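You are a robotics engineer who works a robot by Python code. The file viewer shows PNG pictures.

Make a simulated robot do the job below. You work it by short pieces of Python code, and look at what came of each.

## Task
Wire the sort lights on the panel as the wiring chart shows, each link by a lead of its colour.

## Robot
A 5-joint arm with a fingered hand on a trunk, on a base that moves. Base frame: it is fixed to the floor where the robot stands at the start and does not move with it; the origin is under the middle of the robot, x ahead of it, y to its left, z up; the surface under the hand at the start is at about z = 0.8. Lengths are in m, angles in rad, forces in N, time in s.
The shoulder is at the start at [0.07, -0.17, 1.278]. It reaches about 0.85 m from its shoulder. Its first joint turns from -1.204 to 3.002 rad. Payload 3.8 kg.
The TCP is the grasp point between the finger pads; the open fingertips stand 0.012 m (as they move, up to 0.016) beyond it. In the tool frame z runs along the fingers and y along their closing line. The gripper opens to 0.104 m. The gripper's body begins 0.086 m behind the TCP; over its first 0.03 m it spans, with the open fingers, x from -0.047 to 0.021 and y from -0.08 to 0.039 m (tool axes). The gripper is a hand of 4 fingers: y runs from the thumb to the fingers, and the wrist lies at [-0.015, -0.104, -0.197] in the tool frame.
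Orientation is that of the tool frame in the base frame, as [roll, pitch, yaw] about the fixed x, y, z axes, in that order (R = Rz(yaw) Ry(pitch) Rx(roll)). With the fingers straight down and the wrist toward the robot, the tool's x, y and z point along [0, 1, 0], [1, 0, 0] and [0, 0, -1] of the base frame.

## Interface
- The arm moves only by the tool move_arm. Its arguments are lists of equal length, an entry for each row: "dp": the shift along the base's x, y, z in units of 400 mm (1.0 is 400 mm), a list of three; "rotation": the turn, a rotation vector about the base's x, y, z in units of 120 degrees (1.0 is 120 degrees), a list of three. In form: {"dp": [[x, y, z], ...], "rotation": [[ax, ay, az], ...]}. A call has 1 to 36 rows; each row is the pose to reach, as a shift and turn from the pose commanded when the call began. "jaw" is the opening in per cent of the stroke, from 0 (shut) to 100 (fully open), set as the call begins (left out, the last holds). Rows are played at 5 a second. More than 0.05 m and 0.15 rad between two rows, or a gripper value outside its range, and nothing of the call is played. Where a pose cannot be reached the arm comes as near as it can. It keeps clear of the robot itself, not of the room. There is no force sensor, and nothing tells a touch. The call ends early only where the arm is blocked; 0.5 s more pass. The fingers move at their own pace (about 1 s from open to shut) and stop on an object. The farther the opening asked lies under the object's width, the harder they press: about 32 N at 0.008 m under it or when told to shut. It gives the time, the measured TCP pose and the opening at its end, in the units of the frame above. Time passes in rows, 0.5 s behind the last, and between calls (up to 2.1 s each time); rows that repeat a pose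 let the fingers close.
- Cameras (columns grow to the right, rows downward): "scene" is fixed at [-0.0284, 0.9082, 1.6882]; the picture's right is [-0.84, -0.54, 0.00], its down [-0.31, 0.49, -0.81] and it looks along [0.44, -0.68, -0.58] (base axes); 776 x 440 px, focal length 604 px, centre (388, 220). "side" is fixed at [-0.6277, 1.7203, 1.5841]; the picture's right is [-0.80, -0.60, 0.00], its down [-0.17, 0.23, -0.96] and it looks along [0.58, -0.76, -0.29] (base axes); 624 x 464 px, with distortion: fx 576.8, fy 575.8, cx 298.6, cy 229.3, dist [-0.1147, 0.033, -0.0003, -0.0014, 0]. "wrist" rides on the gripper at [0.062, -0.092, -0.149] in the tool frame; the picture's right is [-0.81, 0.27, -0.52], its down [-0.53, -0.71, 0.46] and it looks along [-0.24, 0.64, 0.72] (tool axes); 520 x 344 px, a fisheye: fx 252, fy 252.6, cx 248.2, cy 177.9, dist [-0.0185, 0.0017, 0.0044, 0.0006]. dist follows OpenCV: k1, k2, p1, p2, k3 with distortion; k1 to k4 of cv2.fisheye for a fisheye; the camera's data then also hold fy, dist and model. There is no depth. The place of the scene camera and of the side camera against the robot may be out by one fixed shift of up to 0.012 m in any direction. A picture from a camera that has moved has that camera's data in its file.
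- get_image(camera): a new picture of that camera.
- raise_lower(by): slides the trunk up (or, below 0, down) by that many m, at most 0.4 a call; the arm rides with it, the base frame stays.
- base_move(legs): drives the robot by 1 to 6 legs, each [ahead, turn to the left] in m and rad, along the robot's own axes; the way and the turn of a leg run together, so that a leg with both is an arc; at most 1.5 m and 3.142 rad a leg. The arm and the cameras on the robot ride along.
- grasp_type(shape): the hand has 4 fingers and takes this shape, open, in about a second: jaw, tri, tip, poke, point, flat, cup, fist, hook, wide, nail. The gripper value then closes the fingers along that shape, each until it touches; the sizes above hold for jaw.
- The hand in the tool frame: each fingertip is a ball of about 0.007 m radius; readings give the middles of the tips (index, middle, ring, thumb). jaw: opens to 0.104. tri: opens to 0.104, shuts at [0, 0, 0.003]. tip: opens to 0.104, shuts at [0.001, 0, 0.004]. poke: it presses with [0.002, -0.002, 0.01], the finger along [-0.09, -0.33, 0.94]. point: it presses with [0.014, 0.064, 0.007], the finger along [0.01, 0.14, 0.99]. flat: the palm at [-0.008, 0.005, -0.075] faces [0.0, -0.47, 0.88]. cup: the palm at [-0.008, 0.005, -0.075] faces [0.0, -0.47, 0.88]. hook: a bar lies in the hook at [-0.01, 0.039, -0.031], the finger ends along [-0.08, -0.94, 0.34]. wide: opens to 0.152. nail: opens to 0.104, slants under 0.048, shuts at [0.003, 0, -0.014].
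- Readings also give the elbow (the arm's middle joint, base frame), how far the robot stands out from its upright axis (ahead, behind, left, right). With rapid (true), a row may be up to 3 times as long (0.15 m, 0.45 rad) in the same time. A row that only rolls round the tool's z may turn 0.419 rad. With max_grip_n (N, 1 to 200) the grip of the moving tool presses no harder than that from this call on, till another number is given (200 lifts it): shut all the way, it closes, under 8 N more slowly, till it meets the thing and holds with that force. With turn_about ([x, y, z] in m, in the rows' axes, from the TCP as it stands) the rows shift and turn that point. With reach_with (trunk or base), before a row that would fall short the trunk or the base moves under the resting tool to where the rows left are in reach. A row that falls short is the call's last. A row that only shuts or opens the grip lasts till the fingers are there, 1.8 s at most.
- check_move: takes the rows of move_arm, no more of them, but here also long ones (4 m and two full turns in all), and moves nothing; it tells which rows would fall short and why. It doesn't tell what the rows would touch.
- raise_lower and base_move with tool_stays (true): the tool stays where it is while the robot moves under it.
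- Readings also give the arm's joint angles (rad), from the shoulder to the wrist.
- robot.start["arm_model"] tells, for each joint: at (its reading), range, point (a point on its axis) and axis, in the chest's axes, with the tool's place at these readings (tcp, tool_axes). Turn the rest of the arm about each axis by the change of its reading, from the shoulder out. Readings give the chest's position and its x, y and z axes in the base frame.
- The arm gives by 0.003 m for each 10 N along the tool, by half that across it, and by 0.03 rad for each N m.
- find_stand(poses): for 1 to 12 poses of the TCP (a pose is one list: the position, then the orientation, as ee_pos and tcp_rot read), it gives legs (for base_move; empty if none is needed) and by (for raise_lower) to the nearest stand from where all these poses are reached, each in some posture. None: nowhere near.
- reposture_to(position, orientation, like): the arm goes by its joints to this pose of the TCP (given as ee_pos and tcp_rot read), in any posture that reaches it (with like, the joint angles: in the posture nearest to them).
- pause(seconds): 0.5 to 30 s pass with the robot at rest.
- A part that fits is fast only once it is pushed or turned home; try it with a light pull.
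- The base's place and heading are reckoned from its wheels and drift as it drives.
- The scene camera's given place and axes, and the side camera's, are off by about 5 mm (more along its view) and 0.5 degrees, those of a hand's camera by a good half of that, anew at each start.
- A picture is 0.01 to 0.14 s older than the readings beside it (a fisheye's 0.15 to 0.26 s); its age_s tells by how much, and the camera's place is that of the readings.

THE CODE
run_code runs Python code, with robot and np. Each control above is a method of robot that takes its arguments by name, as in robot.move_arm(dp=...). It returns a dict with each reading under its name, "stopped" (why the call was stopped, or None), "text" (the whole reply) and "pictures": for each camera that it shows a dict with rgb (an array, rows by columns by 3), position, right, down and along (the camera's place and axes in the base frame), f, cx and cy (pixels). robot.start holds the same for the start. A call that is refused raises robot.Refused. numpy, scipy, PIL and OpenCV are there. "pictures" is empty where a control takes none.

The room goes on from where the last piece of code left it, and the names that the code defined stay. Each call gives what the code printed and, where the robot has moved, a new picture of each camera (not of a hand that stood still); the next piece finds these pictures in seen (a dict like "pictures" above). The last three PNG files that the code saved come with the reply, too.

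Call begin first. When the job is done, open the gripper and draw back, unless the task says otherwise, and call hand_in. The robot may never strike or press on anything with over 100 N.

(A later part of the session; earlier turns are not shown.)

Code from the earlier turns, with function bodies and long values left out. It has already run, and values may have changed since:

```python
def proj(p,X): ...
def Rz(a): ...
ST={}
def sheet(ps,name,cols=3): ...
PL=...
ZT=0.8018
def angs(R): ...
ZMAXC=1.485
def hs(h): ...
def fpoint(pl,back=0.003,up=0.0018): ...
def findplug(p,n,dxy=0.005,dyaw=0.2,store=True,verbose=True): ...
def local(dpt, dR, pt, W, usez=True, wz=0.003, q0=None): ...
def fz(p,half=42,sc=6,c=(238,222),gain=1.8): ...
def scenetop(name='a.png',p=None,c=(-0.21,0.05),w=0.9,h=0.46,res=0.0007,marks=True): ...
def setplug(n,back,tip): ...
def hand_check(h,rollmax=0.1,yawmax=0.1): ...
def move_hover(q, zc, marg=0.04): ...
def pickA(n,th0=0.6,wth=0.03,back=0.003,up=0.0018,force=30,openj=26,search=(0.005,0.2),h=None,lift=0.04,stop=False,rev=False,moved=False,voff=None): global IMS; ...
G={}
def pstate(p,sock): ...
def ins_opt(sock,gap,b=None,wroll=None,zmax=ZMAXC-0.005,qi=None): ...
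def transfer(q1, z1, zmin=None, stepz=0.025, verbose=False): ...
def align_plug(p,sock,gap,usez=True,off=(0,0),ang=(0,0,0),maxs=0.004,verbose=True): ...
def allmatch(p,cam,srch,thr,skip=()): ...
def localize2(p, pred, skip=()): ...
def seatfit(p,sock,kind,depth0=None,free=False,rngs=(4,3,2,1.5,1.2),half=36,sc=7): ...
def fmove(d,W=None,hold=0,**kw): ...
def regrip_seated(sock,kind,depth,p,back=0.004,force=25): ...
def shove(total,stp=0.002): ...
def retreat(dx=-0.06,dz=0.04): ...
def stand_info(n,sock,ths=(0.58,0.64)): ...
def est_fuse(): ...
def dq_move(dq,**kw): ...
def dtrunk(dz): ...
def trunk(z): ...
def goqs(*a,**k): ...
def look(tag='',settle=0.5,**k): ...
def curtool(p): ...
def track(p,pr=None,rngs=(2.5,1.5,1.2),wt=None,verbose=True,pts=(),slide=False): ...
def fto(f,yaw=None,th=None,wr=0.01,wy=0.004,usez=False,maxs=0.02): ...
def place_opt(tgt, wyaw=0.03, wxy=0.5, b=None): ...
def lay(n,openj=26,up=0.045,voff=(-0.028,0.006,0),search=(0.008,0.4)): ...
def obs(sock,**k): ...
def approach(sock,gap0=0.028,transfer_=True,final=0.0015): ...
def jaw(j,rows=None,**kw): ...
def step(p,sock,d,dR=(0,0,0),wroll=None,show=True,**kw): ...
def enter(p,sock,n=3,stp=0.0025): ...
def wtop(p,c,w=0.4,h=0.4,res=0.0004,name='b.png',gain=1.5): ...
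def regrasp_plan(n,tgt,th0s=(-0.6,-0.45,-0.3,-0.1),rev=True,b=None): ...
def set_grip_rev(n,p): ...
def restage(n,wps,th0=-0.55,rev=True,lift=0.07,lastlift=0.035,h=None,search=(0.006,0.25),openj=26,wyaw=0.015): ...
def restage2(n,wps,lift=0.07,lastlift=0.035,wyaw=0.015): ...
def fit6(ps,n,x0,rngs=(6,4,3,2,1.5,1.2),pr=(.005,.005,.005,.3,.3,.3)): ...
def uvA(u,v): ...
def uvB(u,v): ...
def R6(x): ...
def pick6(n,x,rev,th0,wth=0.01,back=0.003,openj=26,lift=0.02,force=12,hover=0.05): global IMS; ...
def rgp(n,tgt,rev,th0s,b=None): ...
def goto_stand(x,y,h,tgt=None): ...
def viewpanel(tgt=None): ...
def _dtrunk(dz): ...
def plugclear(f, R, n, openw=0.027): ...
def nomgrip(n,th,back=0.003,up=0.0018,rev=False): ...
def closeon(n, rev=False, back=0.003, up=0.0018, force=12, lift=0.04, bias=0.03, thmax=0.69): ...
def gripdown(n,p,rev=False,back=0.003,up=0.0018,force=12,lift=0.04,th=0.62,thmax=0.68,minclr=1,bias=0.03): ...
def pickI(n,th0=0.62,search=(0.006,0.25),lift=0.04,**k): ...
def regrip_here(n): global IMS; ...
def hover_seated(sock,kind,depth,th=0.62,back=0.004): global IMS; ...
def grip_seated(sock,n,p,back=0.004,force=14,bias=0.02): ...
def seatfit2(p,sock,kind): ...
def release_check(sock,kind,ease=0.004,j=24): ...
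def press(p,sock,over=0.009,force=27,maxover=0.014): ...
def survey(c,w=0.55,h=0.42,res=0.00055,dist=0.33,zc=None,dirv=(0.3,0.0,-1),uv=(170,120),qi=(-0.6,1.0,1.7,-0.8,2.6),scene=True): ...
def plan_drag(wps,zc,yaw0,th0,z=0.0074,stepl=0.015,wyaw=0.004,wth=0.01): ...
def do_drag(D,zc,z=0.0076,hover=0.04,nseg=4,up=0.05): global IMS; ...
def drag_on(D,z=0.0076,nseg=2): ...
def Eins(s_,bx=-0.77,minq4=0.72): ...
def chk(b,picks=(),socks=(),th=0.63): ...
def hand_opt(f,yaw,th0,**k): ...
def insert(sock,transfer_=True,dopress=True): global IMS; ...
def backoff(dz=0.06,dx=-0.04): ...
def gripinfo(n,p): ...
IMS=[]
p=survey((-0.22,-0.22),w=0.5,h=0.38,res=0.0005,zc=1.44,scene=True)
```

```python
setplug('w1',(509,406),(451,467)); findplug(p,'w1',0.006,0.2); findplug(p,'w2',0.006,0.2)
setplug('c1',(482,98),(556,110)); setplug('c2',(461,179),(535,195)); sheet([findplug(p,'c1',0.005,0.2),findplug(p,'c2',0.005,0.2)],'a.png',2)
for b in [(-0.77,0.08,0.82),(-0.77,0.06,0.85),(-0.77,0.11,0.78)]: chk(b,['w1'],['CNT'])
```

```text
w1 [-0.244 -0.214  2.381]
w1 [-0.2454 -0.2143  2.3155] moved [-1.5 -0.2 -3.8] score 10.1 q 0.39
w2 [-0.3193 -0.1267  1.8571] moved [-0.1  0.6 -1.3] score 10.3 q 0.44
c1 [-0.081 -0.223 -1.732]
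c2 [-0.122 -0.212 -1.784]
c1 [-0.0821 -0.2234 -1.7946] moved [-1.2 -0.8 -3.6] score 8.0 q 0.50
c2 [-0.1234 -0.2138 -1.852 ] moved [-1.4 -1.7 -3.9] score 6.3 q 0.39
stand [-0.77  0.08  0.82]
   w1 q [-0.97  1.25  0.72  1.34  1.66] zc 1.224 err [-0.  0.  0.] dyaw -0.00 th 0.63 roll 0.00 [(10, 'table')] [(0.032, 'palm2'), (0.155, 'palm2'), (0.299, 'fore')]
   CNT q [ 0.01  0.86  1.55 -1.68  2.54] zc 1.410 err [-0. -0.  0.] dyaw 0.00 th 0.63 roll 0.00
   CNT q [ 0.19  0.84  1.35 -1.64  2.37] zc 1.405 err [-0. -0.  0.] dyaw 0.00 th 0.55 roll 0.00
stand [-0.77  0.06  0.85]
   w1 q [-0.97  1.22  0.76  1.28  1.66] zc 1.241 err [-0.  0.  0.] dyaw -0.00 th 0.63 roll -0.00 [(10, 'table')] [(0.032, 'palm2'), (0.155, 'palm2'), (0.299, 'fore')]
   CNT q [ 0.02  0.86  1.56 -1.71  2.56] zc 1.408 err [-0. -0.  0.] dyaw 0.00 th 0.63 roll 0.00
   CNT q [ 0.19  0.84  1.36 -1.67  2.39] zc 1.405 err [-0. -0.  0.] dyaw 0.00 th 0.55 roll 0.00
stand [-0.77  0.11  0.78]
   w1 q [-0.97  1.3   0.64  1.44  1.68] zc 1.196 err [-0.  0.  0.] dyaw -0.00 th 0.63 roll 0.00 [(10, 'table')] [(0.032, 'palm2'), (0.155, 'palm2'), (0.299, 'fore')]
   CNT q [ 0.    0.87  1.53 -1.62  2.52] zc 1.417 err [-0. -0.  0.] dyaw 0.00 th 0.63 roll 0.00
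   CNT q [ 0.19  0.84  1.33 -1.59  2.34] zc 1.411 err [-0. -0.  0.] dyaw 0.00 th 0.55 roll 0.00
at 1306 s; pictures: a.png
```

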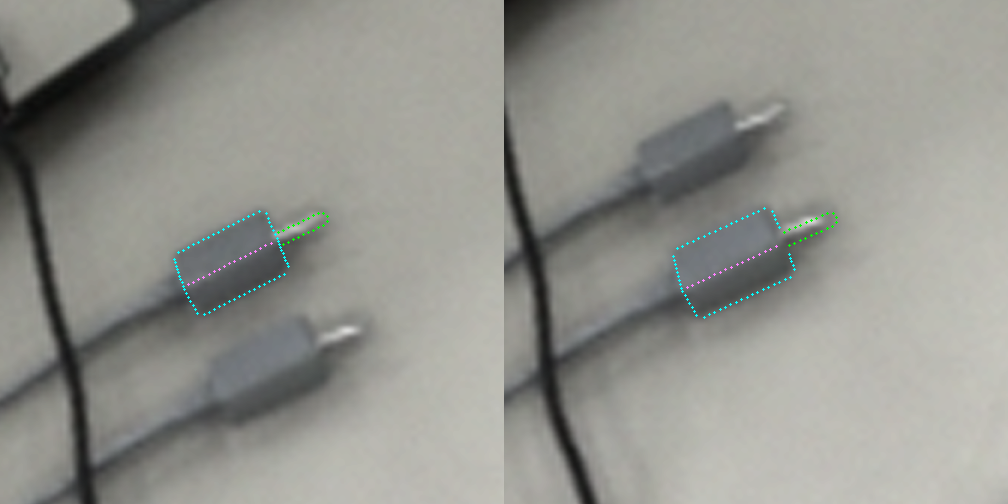

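```python
p=goto_stand(-0.77,0.06,0.85)
p=pickI('w1',th0=0.63,search=(0.006,0.2),openj=25)
if abs(np.arcsin(G['R'][1,0]))<0.07 and 0.007<ST['r']['grip_width']<0.016:
    jaw(0,rows=2,max_grip_n=14); dtrunk(0.08); IMS=[]
    q1,z1=ins_opt('CNT',0.06); transfer(q1,z1,verbose=True); p=obs('CNT'); scenetop('b.png'); sheet(IMS,'a.png',1)
```

```text
base [-0.7687  0.0588  0.8608] t 1318.7
view q [-1.1   1.31  1.87 -0.85  2.95] tcp [-0.219 -0.113  0.921] cam [-0.27  -0.065  1.092] pix [167. 107.] [(0.105, 'tip'), (0.192, 'tip'), (0.42, 'upper')]
loc n=11 med=0.05 max=0.08 dcam [-1.7 -5.4  0.4] seg [-0.7679 -0.0347  0.0269]
base [-0.7696  0.0587  0.8513]
pick w1 q [-0.95  1.2   0.77  1.25  1.66] zc 1.248 err [-0.  0.  0.] dyaw -0.00 th 0.63 roll -0.00
loc n=10 med=0.05 max=0.16 dcam [-0.8  0.5  0.3] seg [-0.7684 -0.0347  0.0276]
w1 [-0.2458 -0.2148  2.3289] moved [-0.4 -0.5  0.8] score 10.0 q 0.46
replan q [-0.97  1.22  0.76  1.29  1.65] zc 1.239 err [-0.  0.  0.] dyaw -0.00 th 0.63 roll -0.00
clear [(10, 'table')]
  align d [ 0.3 -0.7  0. ] dR [ 1. -1.  3.] dz 0.0 left [-0.  4. -0.]
err(along,left,up) [-0.5  0.2 20.1] dyaw -0.001 th 0.63 roll 0.002
w1 [-0.2456 -0.2149  2.3434] moved [ 0.2 -0.1  0.8] score 0.0 q 0.44
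err(along,left,up) [0.2 0.6 0.2] dyaw -0.016 th 0.63 roll 0.001
  square: dz -3.4 left [ 0.  0. -0.]
w1 [-0.2461 -0.2149  2.3402] moved [-0.6 -0.  -0.2] score 0.0 q 0.42
err(along,left,up) [-0.5  0.1 -0.1] dyaw 0.008 th 0.63 roll 0.003
grip 0.0078 [0.0018, 0.012, 0.0054] [0.001, -0.013, 0.003]
w1 [-0.2472 -0.2156  2.3523] moved [-1.1 -0.7  0.7] score 6.1 q 0.40
grip 0.0099
grip: pinch in plug frame [-3.9 -0.8  2. ] yaw in hand -0.009 q 0.48
  inhand d(mm) [-0.1  0.2  0. ] rot(deg r,p,y) [0.4 1.1 0.2] q 0.47
skew 0.006 pinch [-3.8 -1.   2. ] th 0.65
ins CNT q [-0.13  0.87  1.72 -1.77  2.68] zc 1.420 err [-0. -0.  0.] [0. 0. 0.] [(0.219, 'ring'), (0.1, 'thumb'), (0.511, 'upper')]
    [-0.222 -0.193  0.929]
    [-0.199 -0.166  0.933]
    [-0.177 -0.139  0.935]
    [-0.154 -0.118  0.977]
    [-0.132 -0.096  0.971]
    [-0.11  -0.075  0.995]
    [-0.089 -0.053  1.015]
  inhand d(mm) [ 0.7  0.7 -0.1] rot(deg r,p,y) [ 0.2 -8.1 -0.4] q 0.52
tip(x,y,z) [-59.63  -1.16   4.06]  roll,pitch,yaw [-0.2 -9.  -0.4] n 17
at 1365 s; pictures: scene, wrist, side, g.png, b.png, a.png
```

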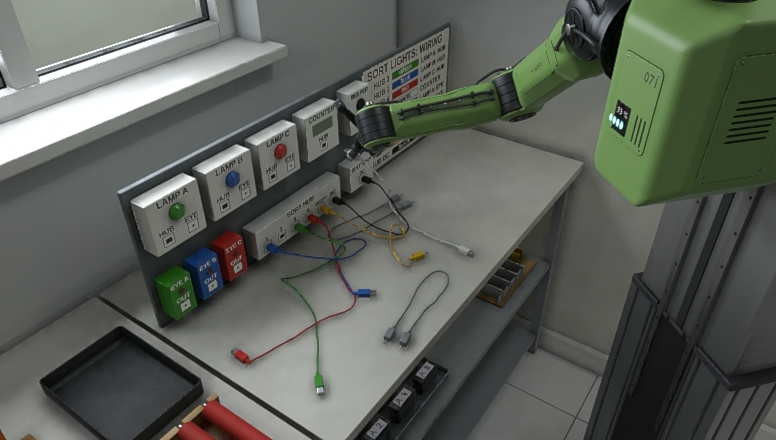

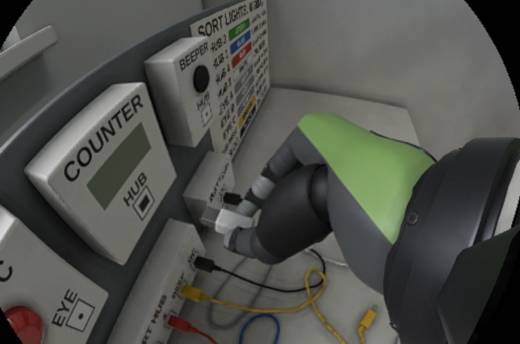

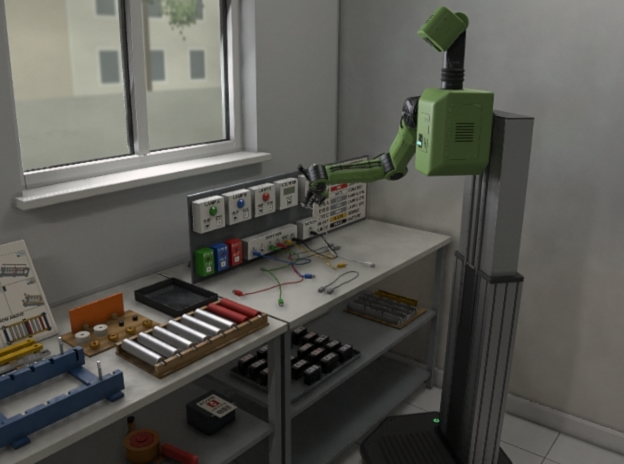

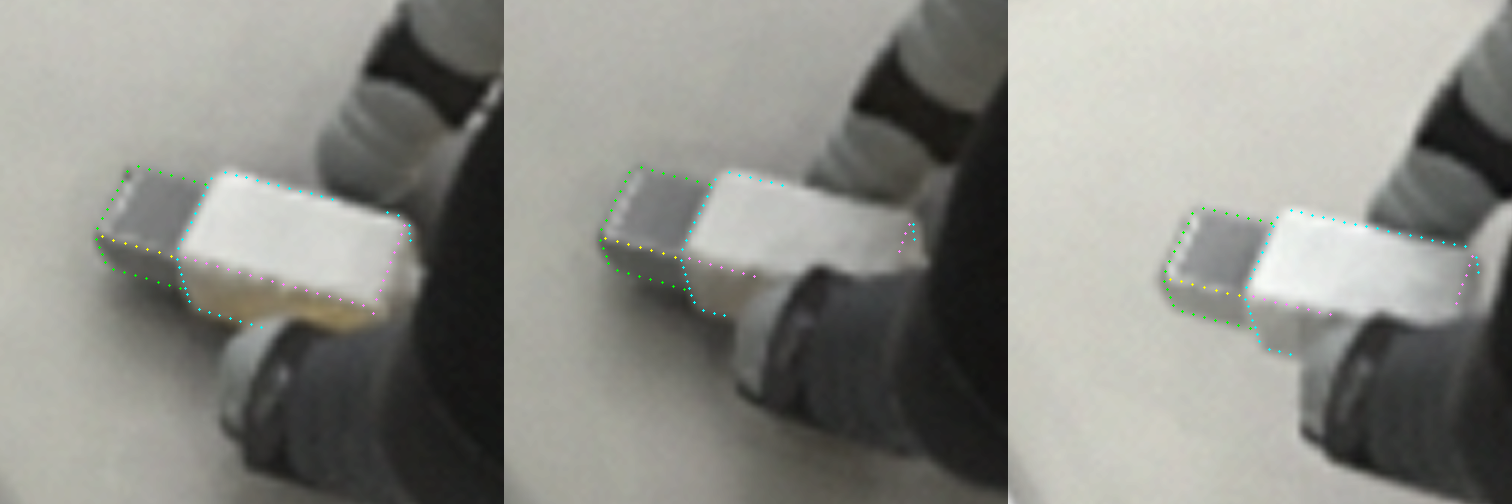

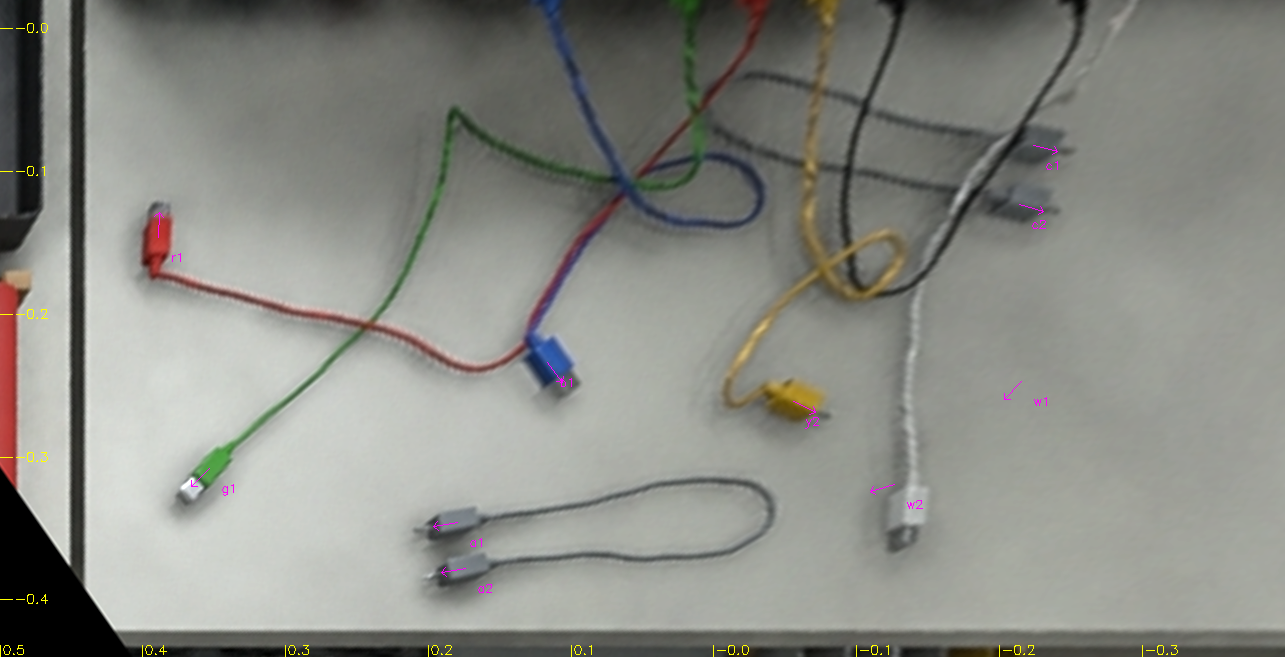

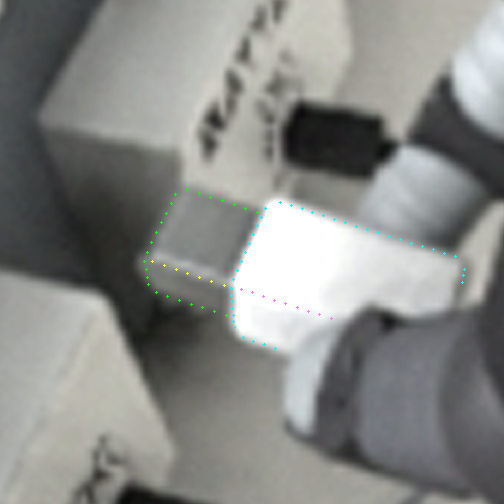

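```python
IMS=[]; jaw(0,rows=2,max_grip_n=18); p=approach('CNT'); print(angs(p['tR']),ST['q'].round(2),ST['r']['grip_width']); sheet(IMS[-3:],'a.png',3)
```

```text
ins CNT q [ 0.05  0.77  1.4  -1.63  2.45] zc 1.472 err [ 0.  0. -0.] [-0. -0. -0.] [(0.227, 'ring'), (0.061, 'thumb'), (0.557, 'upper')]
  inhand d(mm) [ 1.2  0.6 -0.1] rot(deg r,p,y) [ 0.3 -8.3 -0.1] q 0.47
tip(x,y,z) [-28.06  -0.99   1.76]  roll,pitch,yaw [0.2 0.  0.2] n 9
  move [16.1  1.  -1.8] dz -25.3 left deg [0. 0. 0.]
  inhand d(mm) [ 1.   0.5 -0.1] rot(deg r,p,y) [ 0.2 -6.7 -0.7] q 0.40
tip(x,y,z) [-11.66  -0.32  -0.91]  roll,pitch,yaw [-0.8  1.6 -0.5] n 6
  move [1.7 0.3 0.9] dz -6.1 left deg [0. 0. 0.]
  inhand d(mm) [ 0.9  0.8 -0.1] rot(deg r,p,y) [ 0.1 -8.2 -1. ] q 0.38
tip(x,y,z) [-10.56  -0.02   0.82]  roll,pitch,yaw [-0.6 -1.4 -0.6] n 6
  move [ 6.6  0.  -0.8] dz 0.0 left deg [-0.8 -0.3 -0.3]
  inhand d(mm) [ 0.9  0.7 -0.1] rot(deg r,p,y) [ 0.1 -8.1 -1. ] q 0.33
tip(x,y,z) [-3.5   0.17  0.46]  roll,pitch,yaw [-0.7 -0.5 -0.1] n 5
  move [ 2.  -0.2 -0.5] dz 0.0 left deg [-0.6 -0.2 -0.2]
  inhand d(mm) [ 0.9  0.7 -0.1] rot(deg r,p,y) [ 0.2 -8.5 -0.9] q 0.37
tip(x,y,z) [-1.45  0.51 -0.12]  roll,pitch,yaw [-0.7 -0.4 -0. ] n 5
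  move [-0.  -0.5  0.1] dz 0.0 left deg [-0.7 -0.3 -0.2]
  inhand d(mm) [ 0.9  0.7 -0.1] rot(deg r,p,y) [ 0.2 -8.3 -1. ] q 0.39
tip(x,y,z) [-1.31 -0.12 -0.58]  roll,pitch,yaw [-0.6 -0.1 -0.6] n 5
(np.float64(0.017575310112855153), np.float64(0.4846705931106004), np.float64(-0.008056794216918975)) [ 0.14  0.8   1.35 -1.65  2.38] 0.0067
at 1390 s; pictures: scene, wrist, side, a.png
```

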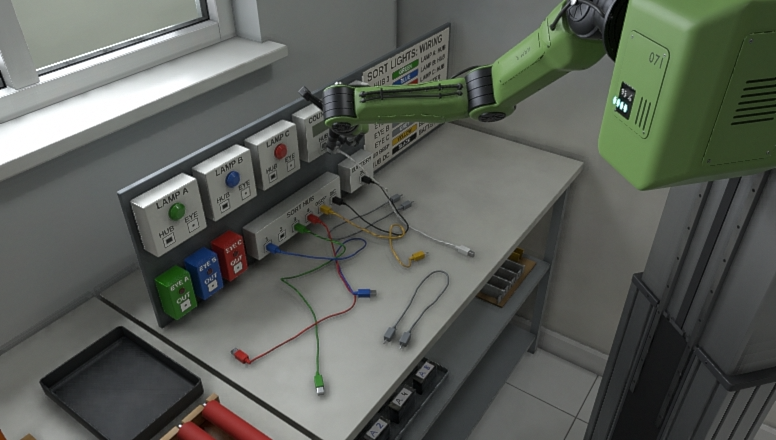

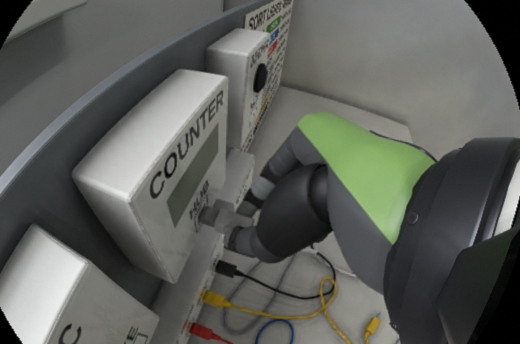

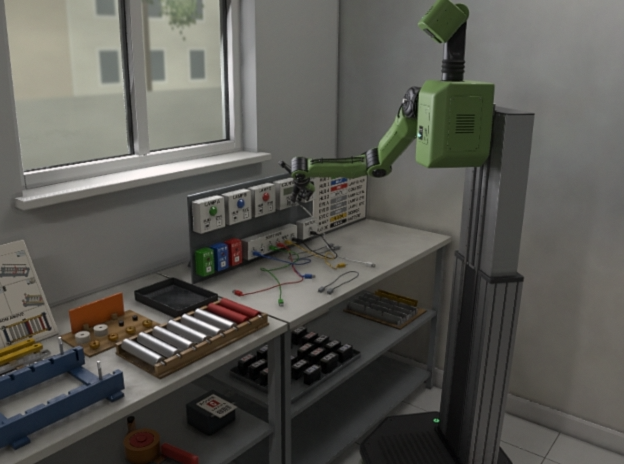

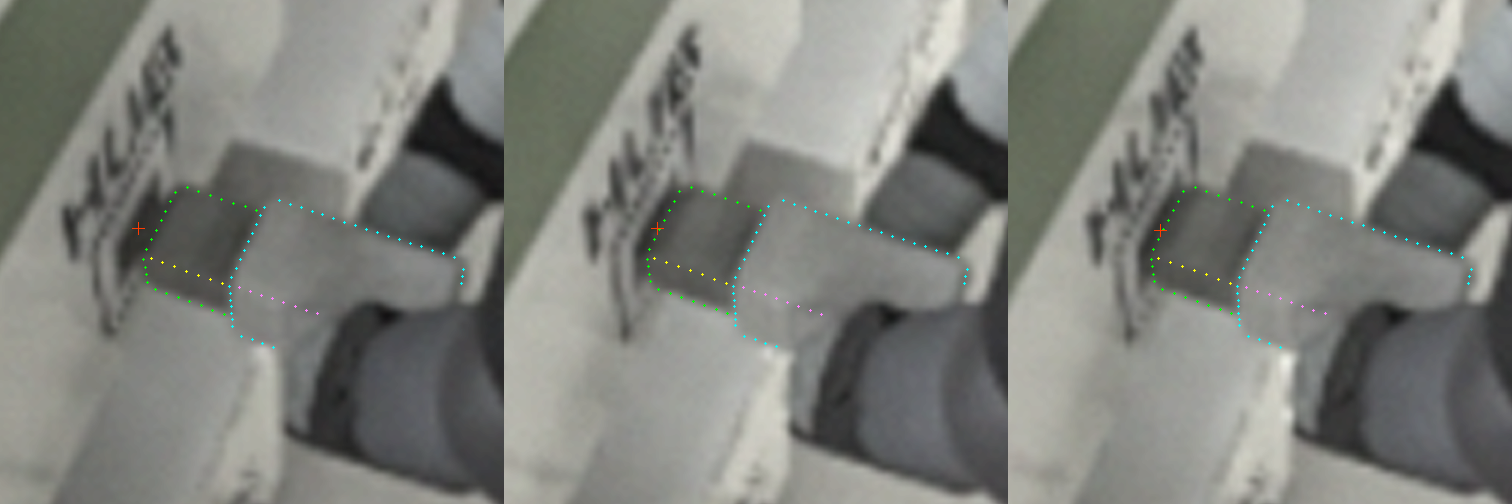

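```python
IMS=[]; align_plug(p,'CNT',0.0013,usez=False); p=obs('CNT')
p,ok=enter(p,'CNT'); print(ok)
if ok: p=press(p,'CNT')
sheet(IMS[-6:],'a.png',3)
```

```text
move [0.  0.1 0.6] dz 0.0 left deg [-0.7 -0.3 -0.2]
  inhand d(mm) [ 0.9  0.7 -0.1] rot(deg r,p,y) [ 0.1 -8.5 -1. ] q 0.35
tip(x,y,z) [-0.91  0.01  0.43]  roll,pitch,yaw [-0.8 -0.6  0. ] n 5
cmd 1.6 n 4 lag [-0.9  0.1 -0.2] | inhand [-0.   0.2  0. ] [ 0.1 -0.3 -0.3] q 0.31 | tip(x,y,z) [0.63 0.1  0.38]  roll,pitch,yaw [-0.6 -1.  -0.3]
cmd 4.1 n 5 lag [-0.8  0.1 -0.2] | inhand [-0.6  0.1  0. ] [ 0.1 -0.2 -0.1] q 0.32 | tip(x,y,z) [1.75 0.18 0.21]  roll,pitch,yaw [-0.4 -0.8 -0. ]
cmd 6.6 n 0 lag [ 0.  0. -0.] | inhand [-1.9  0.3 -0. ] [ 0.1  0.  -1.4] q 0.34 | tip(x,y,z) [ 2.93 -0.33  0.25]  roll,pitch,yaw [-0.4 -0.5 -1.2]
True
cmd 9.3 n 4 lag [-0.1  0.5  0.5] | inhand [-1.5  0.1  0. ] [ 0.1  0.3 -0.3] q 0.33 | tip(x,y,z) [5.97 0.55 0.56]  roll,pitch,yaw [-0.2 -0.3 -0.1]
cmd 12.1 n 1 lag [ 0.  0. -0.] | inhand [-1.9  0.   0. ] [0.1 0.3 0.1] q 0.30 | tip(x,y,z) [8.34 0.66 0.61]  roll,pitch,yaw [-0.1 -0.3  0.4]
cmd 14.9 n 0 lag [ 0.  0. -0.] | inhand [-2.5 -0.  -0. ] [0.  0.6 0.5] q 0.32 | tip(x,y,z) [10.53  0.79  0.51]  roll,pitch,yaw [0.  0.1 0.9]
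cmd 17.6 n 0 lag [ 0.  0. -0.] | inhand [-3.4  0.1 -0. ] [-0.   0.2  1.4] q 0.30 | tip(x,y,z) [12.43  1.4   0.82]  roll,pitch,yaw [ 0.2 -0.2  1.8]
cmd 20.4 n 0 lag [ 0.  0. -0.] | inhand [-3.1  0.3 -0. ] [ 0.1 -0.4 -0.1] q 0.24 | tip(x,y,z) [15.49  0.74  1.07]  roll,pitch,yaw [ 0.3 -0.8  0.4]
loc n=5 med=0.18 max=0.20 dcam [ 1.4 -0.5  0.1] seg [-0.7688 -0.0352  0.0262]
seat CNT depth 13.5 of 12.0 (gap -1.5) yz [ 0. -0.] rpy [0.3 0.1 0.2] q 0.22
th 0.49 q [ 0.06  0.81  1.47 -1.72  2.42]
at 1406 s; pictures: scene, wrist, side, a.png
```

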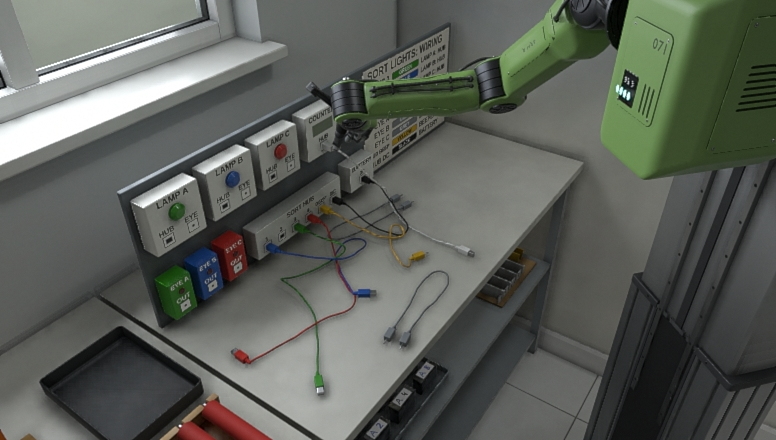

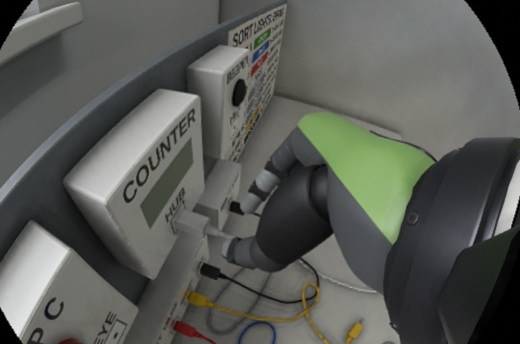

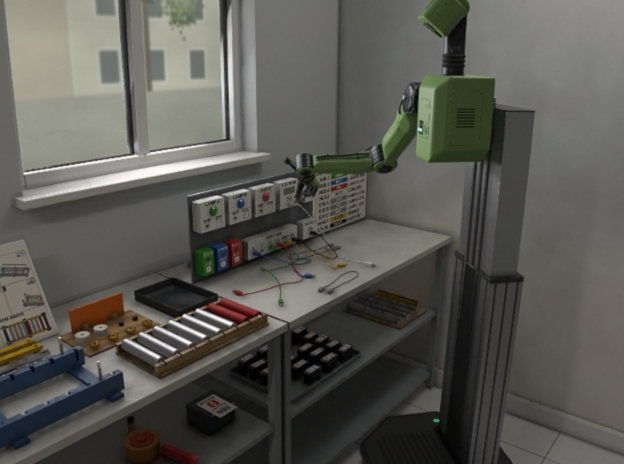

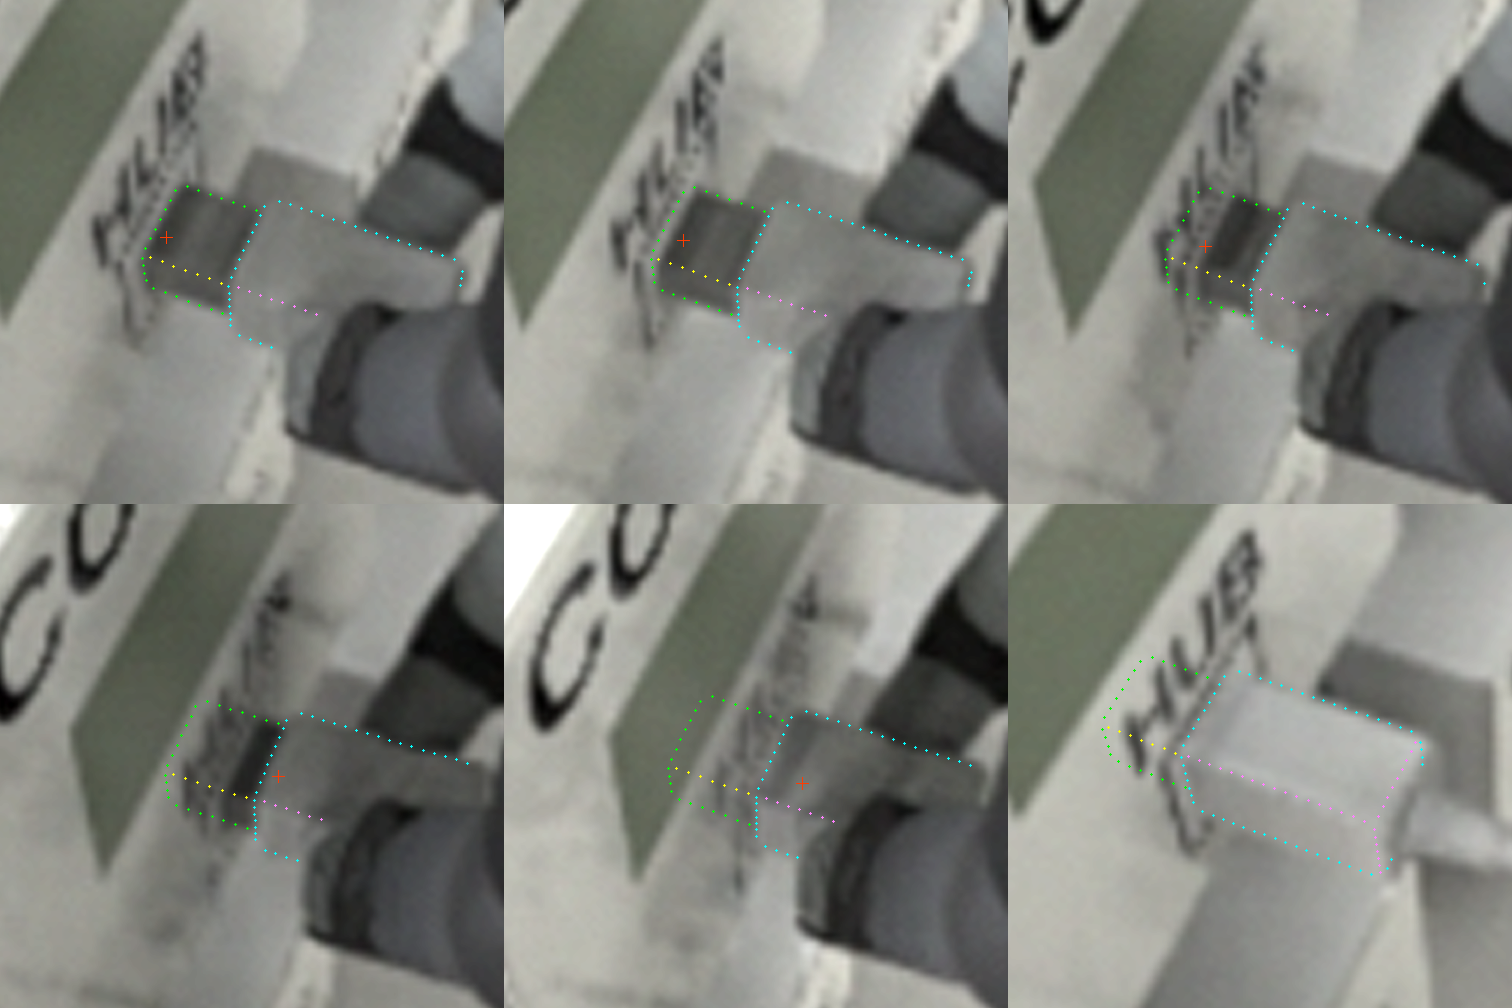

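```python
fmove([-0.05,0,0.02],W=np.eye(3)*0.01); p=look(); IMS=seatfit2(p,'CNT','r'); sheet(IMS,'c.png',1)
fmove([-0.08,0.02,0.0],W=np.eye(3)*0.005)
p=survey((-0.24,-0.08),w=0.5,h=0.38,res=0.0005,zc=1.46,dirv=(0.5,-0.1,-1))
```

```text
loc n=12 med=0.07 max=0.20 dcam [0.8 0.8 0.2] seg [-0.7686 -0.035   0.0262]
seat CNT depth 14.1 of 12.0 (gap -2.1) yz [ 0.2 -0. ] rpy [ 0.5 -0.2 -1.4] q 0.30
view q [-0.91  0.59  2.05 -0.97  2.95] tcp [-0.388 -0.03   0.907] cam [-0.395 -0.049  1.091] pix [171. 121.] [(0.081, 'tip'), (0.364, 'cam'), (0.401, 'upper')]
loc n=3 med=0.05 max=0.05 dcam [0.8 0.9 0.3] seg [-0.7685 -0.0351  0.0263]
at 1414 s; pictures: scene, wrist, side, c.png, a.png, b.png
```

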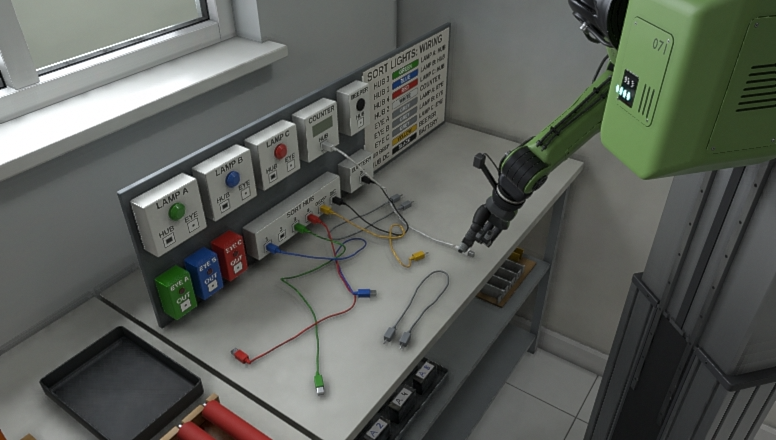

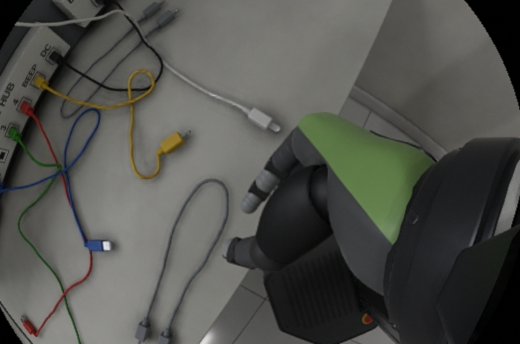

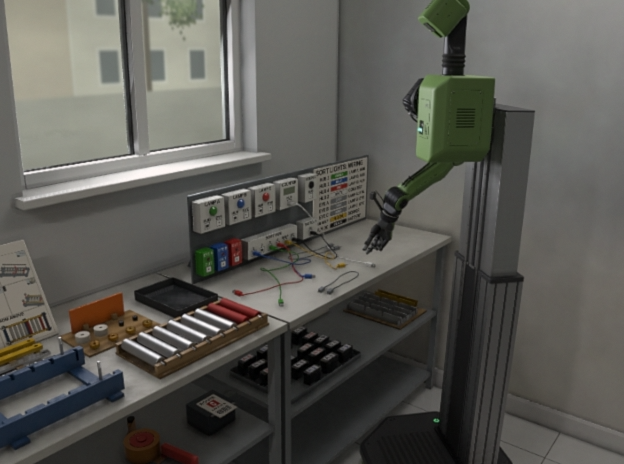

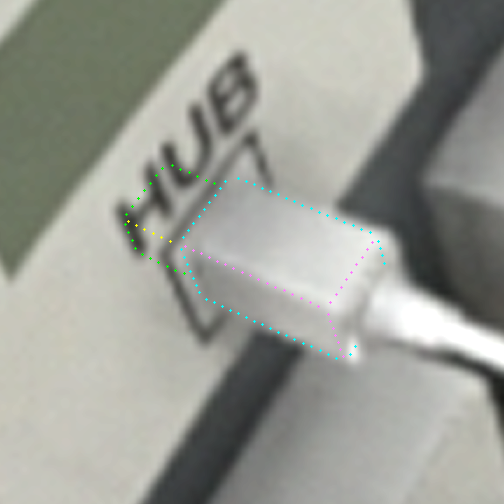

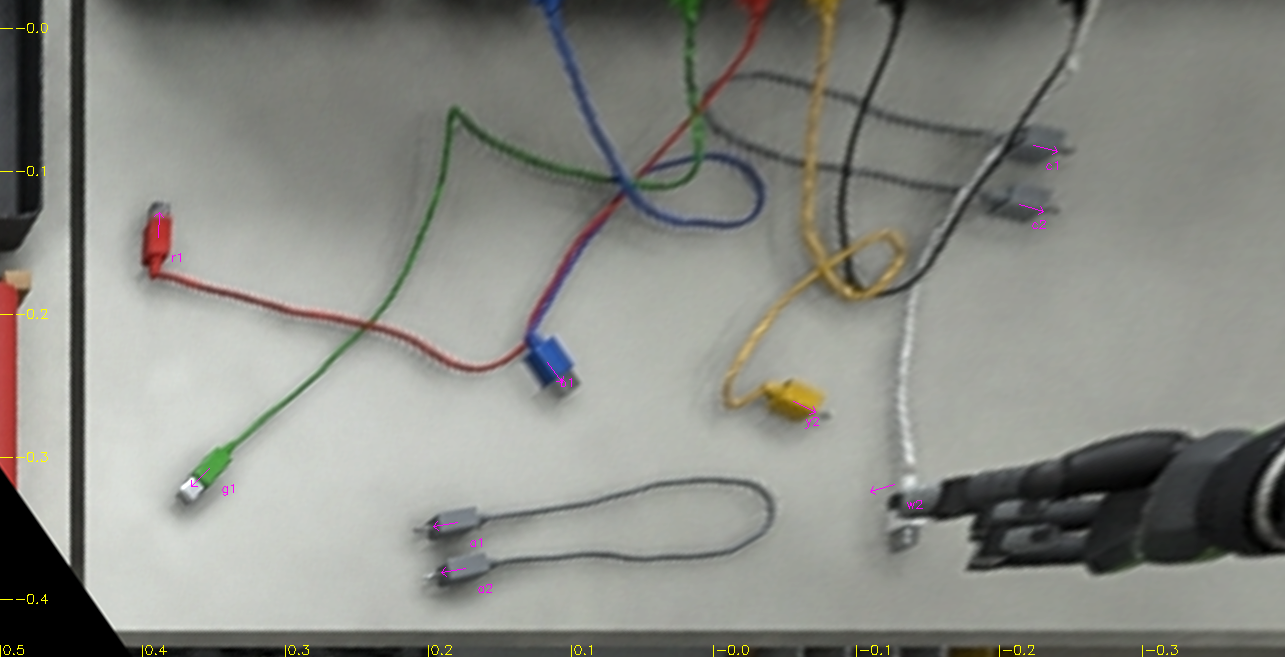

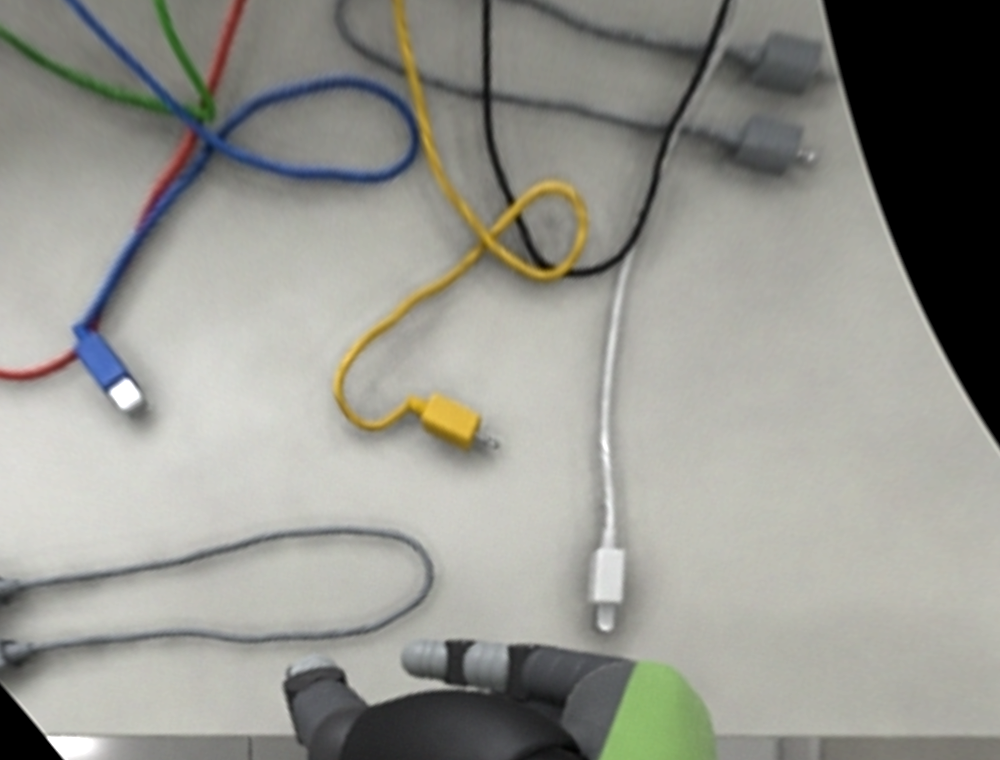

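```python
setplug('w2',(610,549),(605,632))
h=hand_opt(fpoint(PL['w2'],0.0),PL['w2'][2]+np.pi,0.1,wth=0.005,zmax=ZMAXC-0.05,thr=(-0.5,0.35)); print(hs(h)); hand_check(h)
jaw(48); move_hover(h['q'],h['zc']+0.045); p=look()
out=[]
for r0 in (0,np.pi/2):
    x6,im=fit6([p],'w2',np.r_[PL['w2'][:2],ZT+0.0068,r0,0,PL['w2'][2]],pr=(.004,.004,.0005,.1,.03,.2)); out+=im
sheet(out,'a.png',2)
```

```text
w2 [-0.339 -0.134  3.081]
q [-0.5   0.51  1.59 -1.55  2.69] zc 1.435 err [-0.  0. -0.] dyaw 0.00 th 0.18 roll -0.00
localize: too few 0
w2 c [-0.3389 -0.1337  0.8086] h 6.8 rpy [  3.1  -0.2 175.5] q 0.67
w2 c [-0.3389 -0.1337  0.8086] h 6.8 rpy [ 89.2  -0.  176.1] q 0.68
at 1419 s; pictures: scene, wrist, side, a.png
```

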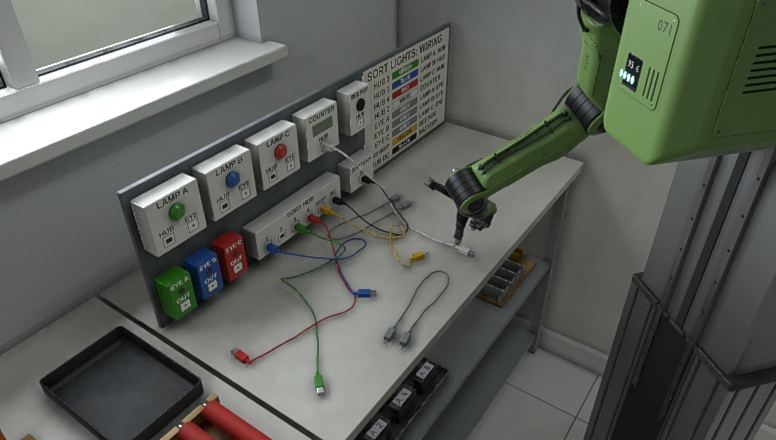

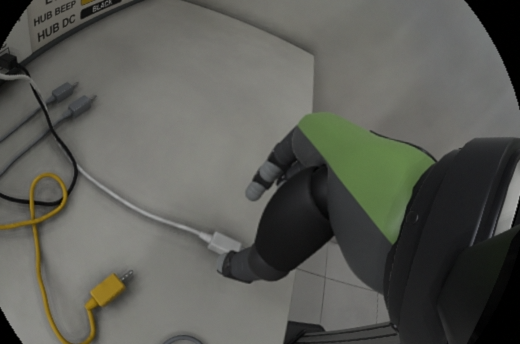

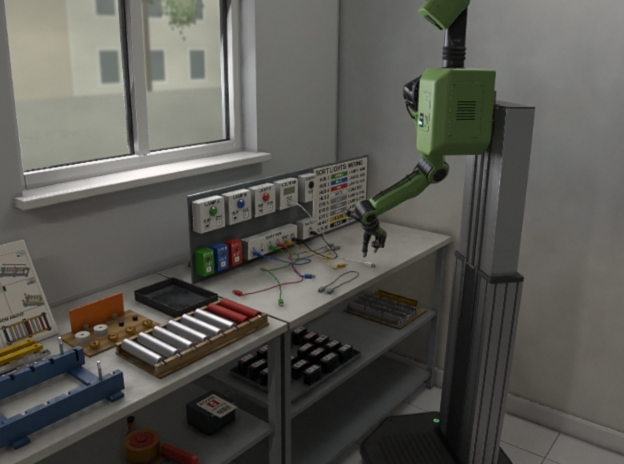

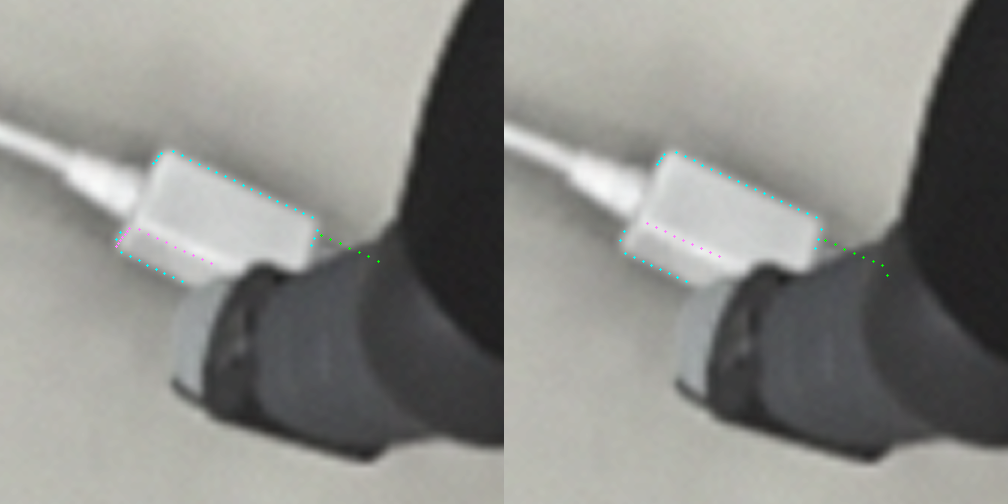

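```python
def flick(n,side,finger=0,along=0.0,path=((-25,9),(-20.5,9.6),(-17.3,12.8),(-14,15.4),(-10.6,17.3),(-7.2,18.6),(-3,20),(0,22))):
    # side=+1 rolls the plug toward its own left, -1 toward its right
    global IMS
    IMS=[]; a=PL[n]; u=Rz(a[2])@[0,side,0]; piv=np.array([a[0],a[1],ZT])+u*0.0065+Rz(a[2])@[along,0,0]
    pt=np.array(ST['r']['fingertips'][finger]); W=np.diag([0.02,0.02,0.02]); P=[piv+u*s/1000+[0,0,z/1000] for s,z in path]
    p=look(verbose=False); f=p['tp']+p['tR']@pt; d=P[0]-f
    dq_move(local(np.r_[d[:2],0],np.zeros(3),pt,W,False)[0]); dtrunk(d[2]+0.012); p=look(verbose=False); d=P[0]-(p['tp']+p['tR']@pt)
    dq_move(local(np.r_[d[:2],0],np.zeros(3),pt,W,False)[0]); dtrunk(d[2]); p=look(verbose=False); print('start err',((p['tp']+p['tR']@pt-P[0])*1000).round(1),p['ok'],'low tip %.1f'%(min((p['tp']+p['tR']@np.array(ST['r']['fingertips'][i]))[2]-ZT for i in (0,3))*1000))
    c=proj(p['P'],np.array([a[0],a[1],ZT+0.007]))[0]; IMS.append(fz(p,c=tuple(c)))
    for i in range(1,len(P)):
        dq_move(local(P[i]-P[i-1],np.zeros(3),pt,W,False)[0],hold=1); p=look(verbose=False,settle=0)
        if i in (2,3,4,5,len(P)-1): IMS.append(fz(p,c=tuple(proj(p['P'],np.array([a[0],a[1],ZT+0.007]))[0])))
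    sheet(IMS,'a.png',3); return p
PL['w2']=[-0.3389,-0.1337,np.radians(176)]
p=flick('w2',-1)
```

```text
localize: too few 0
localize: too few 0
localize: too few 0
start err [0.4 0.2 0.1] False low tip 9.1
localize: too few 0
localize: too few 0
localize: too few 0
localize: too few 0
localize: too few 0
localize: too few 0
localize: too few 0
at 1427 s; pictures: scene, wrist, side, a.png
```

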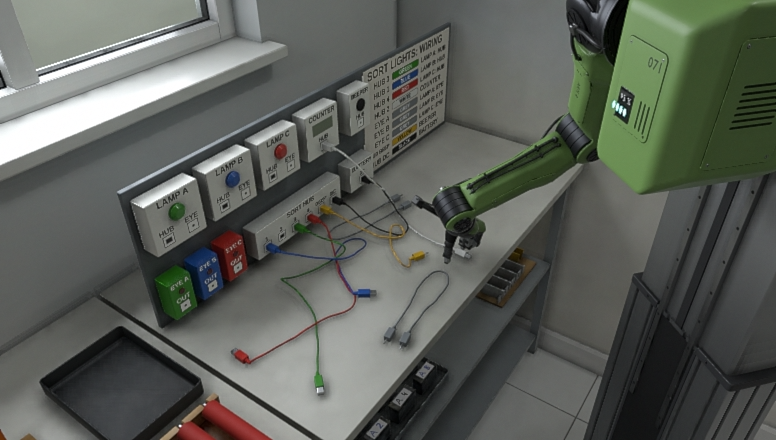

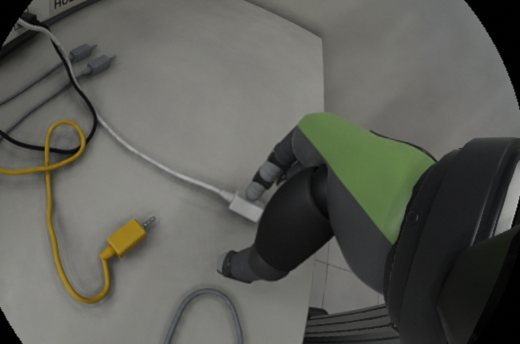

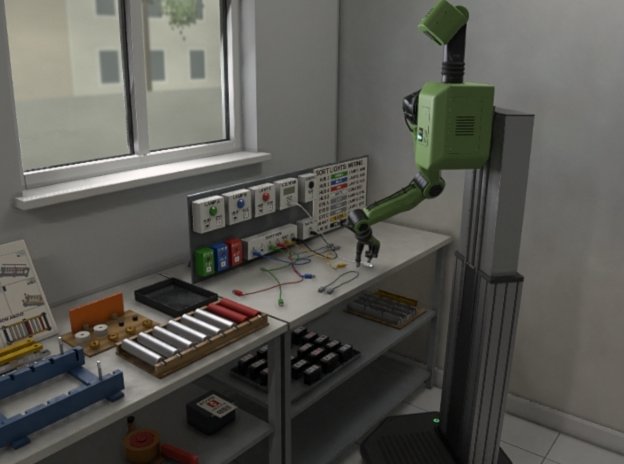

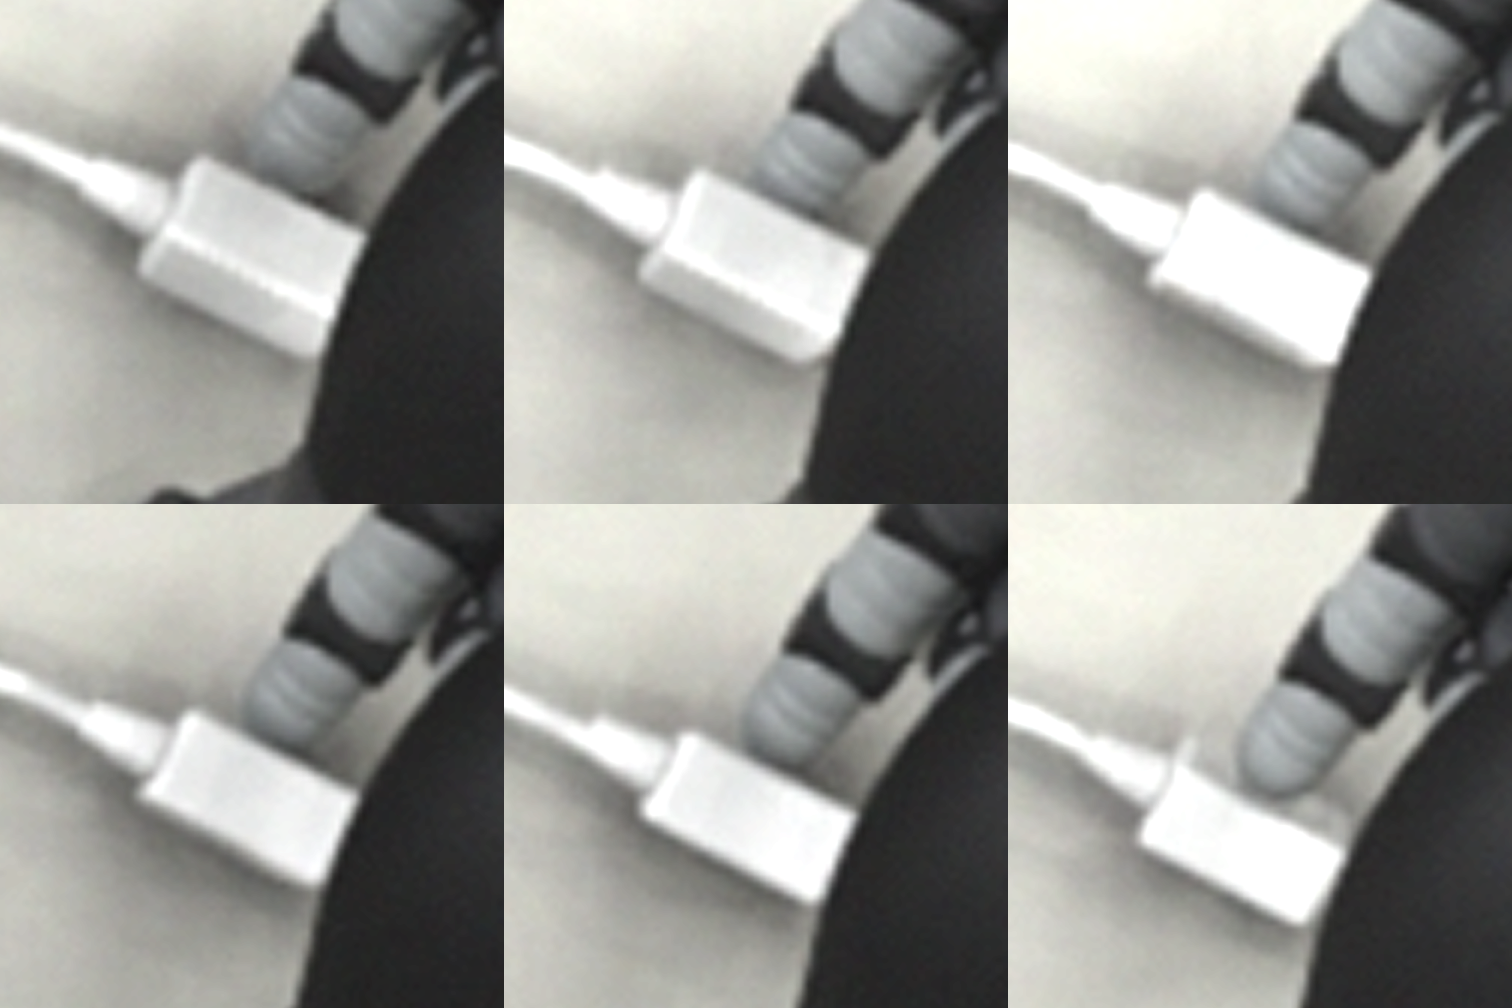

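```python
p=look(verbose=False); a0=fz(p,c=(246,207))
dtrunk(0.04); fmove([-0.03,0.0,0],W=np.eye(3)*0.01)
p=survey((-0.3,-0.1),w=0.3,h=0.24,res=0.0003,zc=1.46,dist=0.27,dirv=(0.35,-0.1,-1),scene=False)
PL['w2']=[-0.339,-0.120,3.07]; im=findplug(p,'w2',0.012,0.3); sheet([a0,im],'a.png',2)
```

```text
localize: too few 0
view q [-1.04  0.87  1.88 -0.92  1.67] tcp [-0.378 -0.174  0.888] cam [-0.426 -0.079  1.04 ] pix [166. 126.] [(0.07, 'tip'), (0.31, 'palm2'), (0.377, 'upper')]
localize: too few 2
w2 [-0.337  -0.1222  3.2489] moved [ 2.  -2.2 10.3] score 6.9 q 0.17
at 1435 s; pictures: scene, wrist, side, b.png, a.png
```

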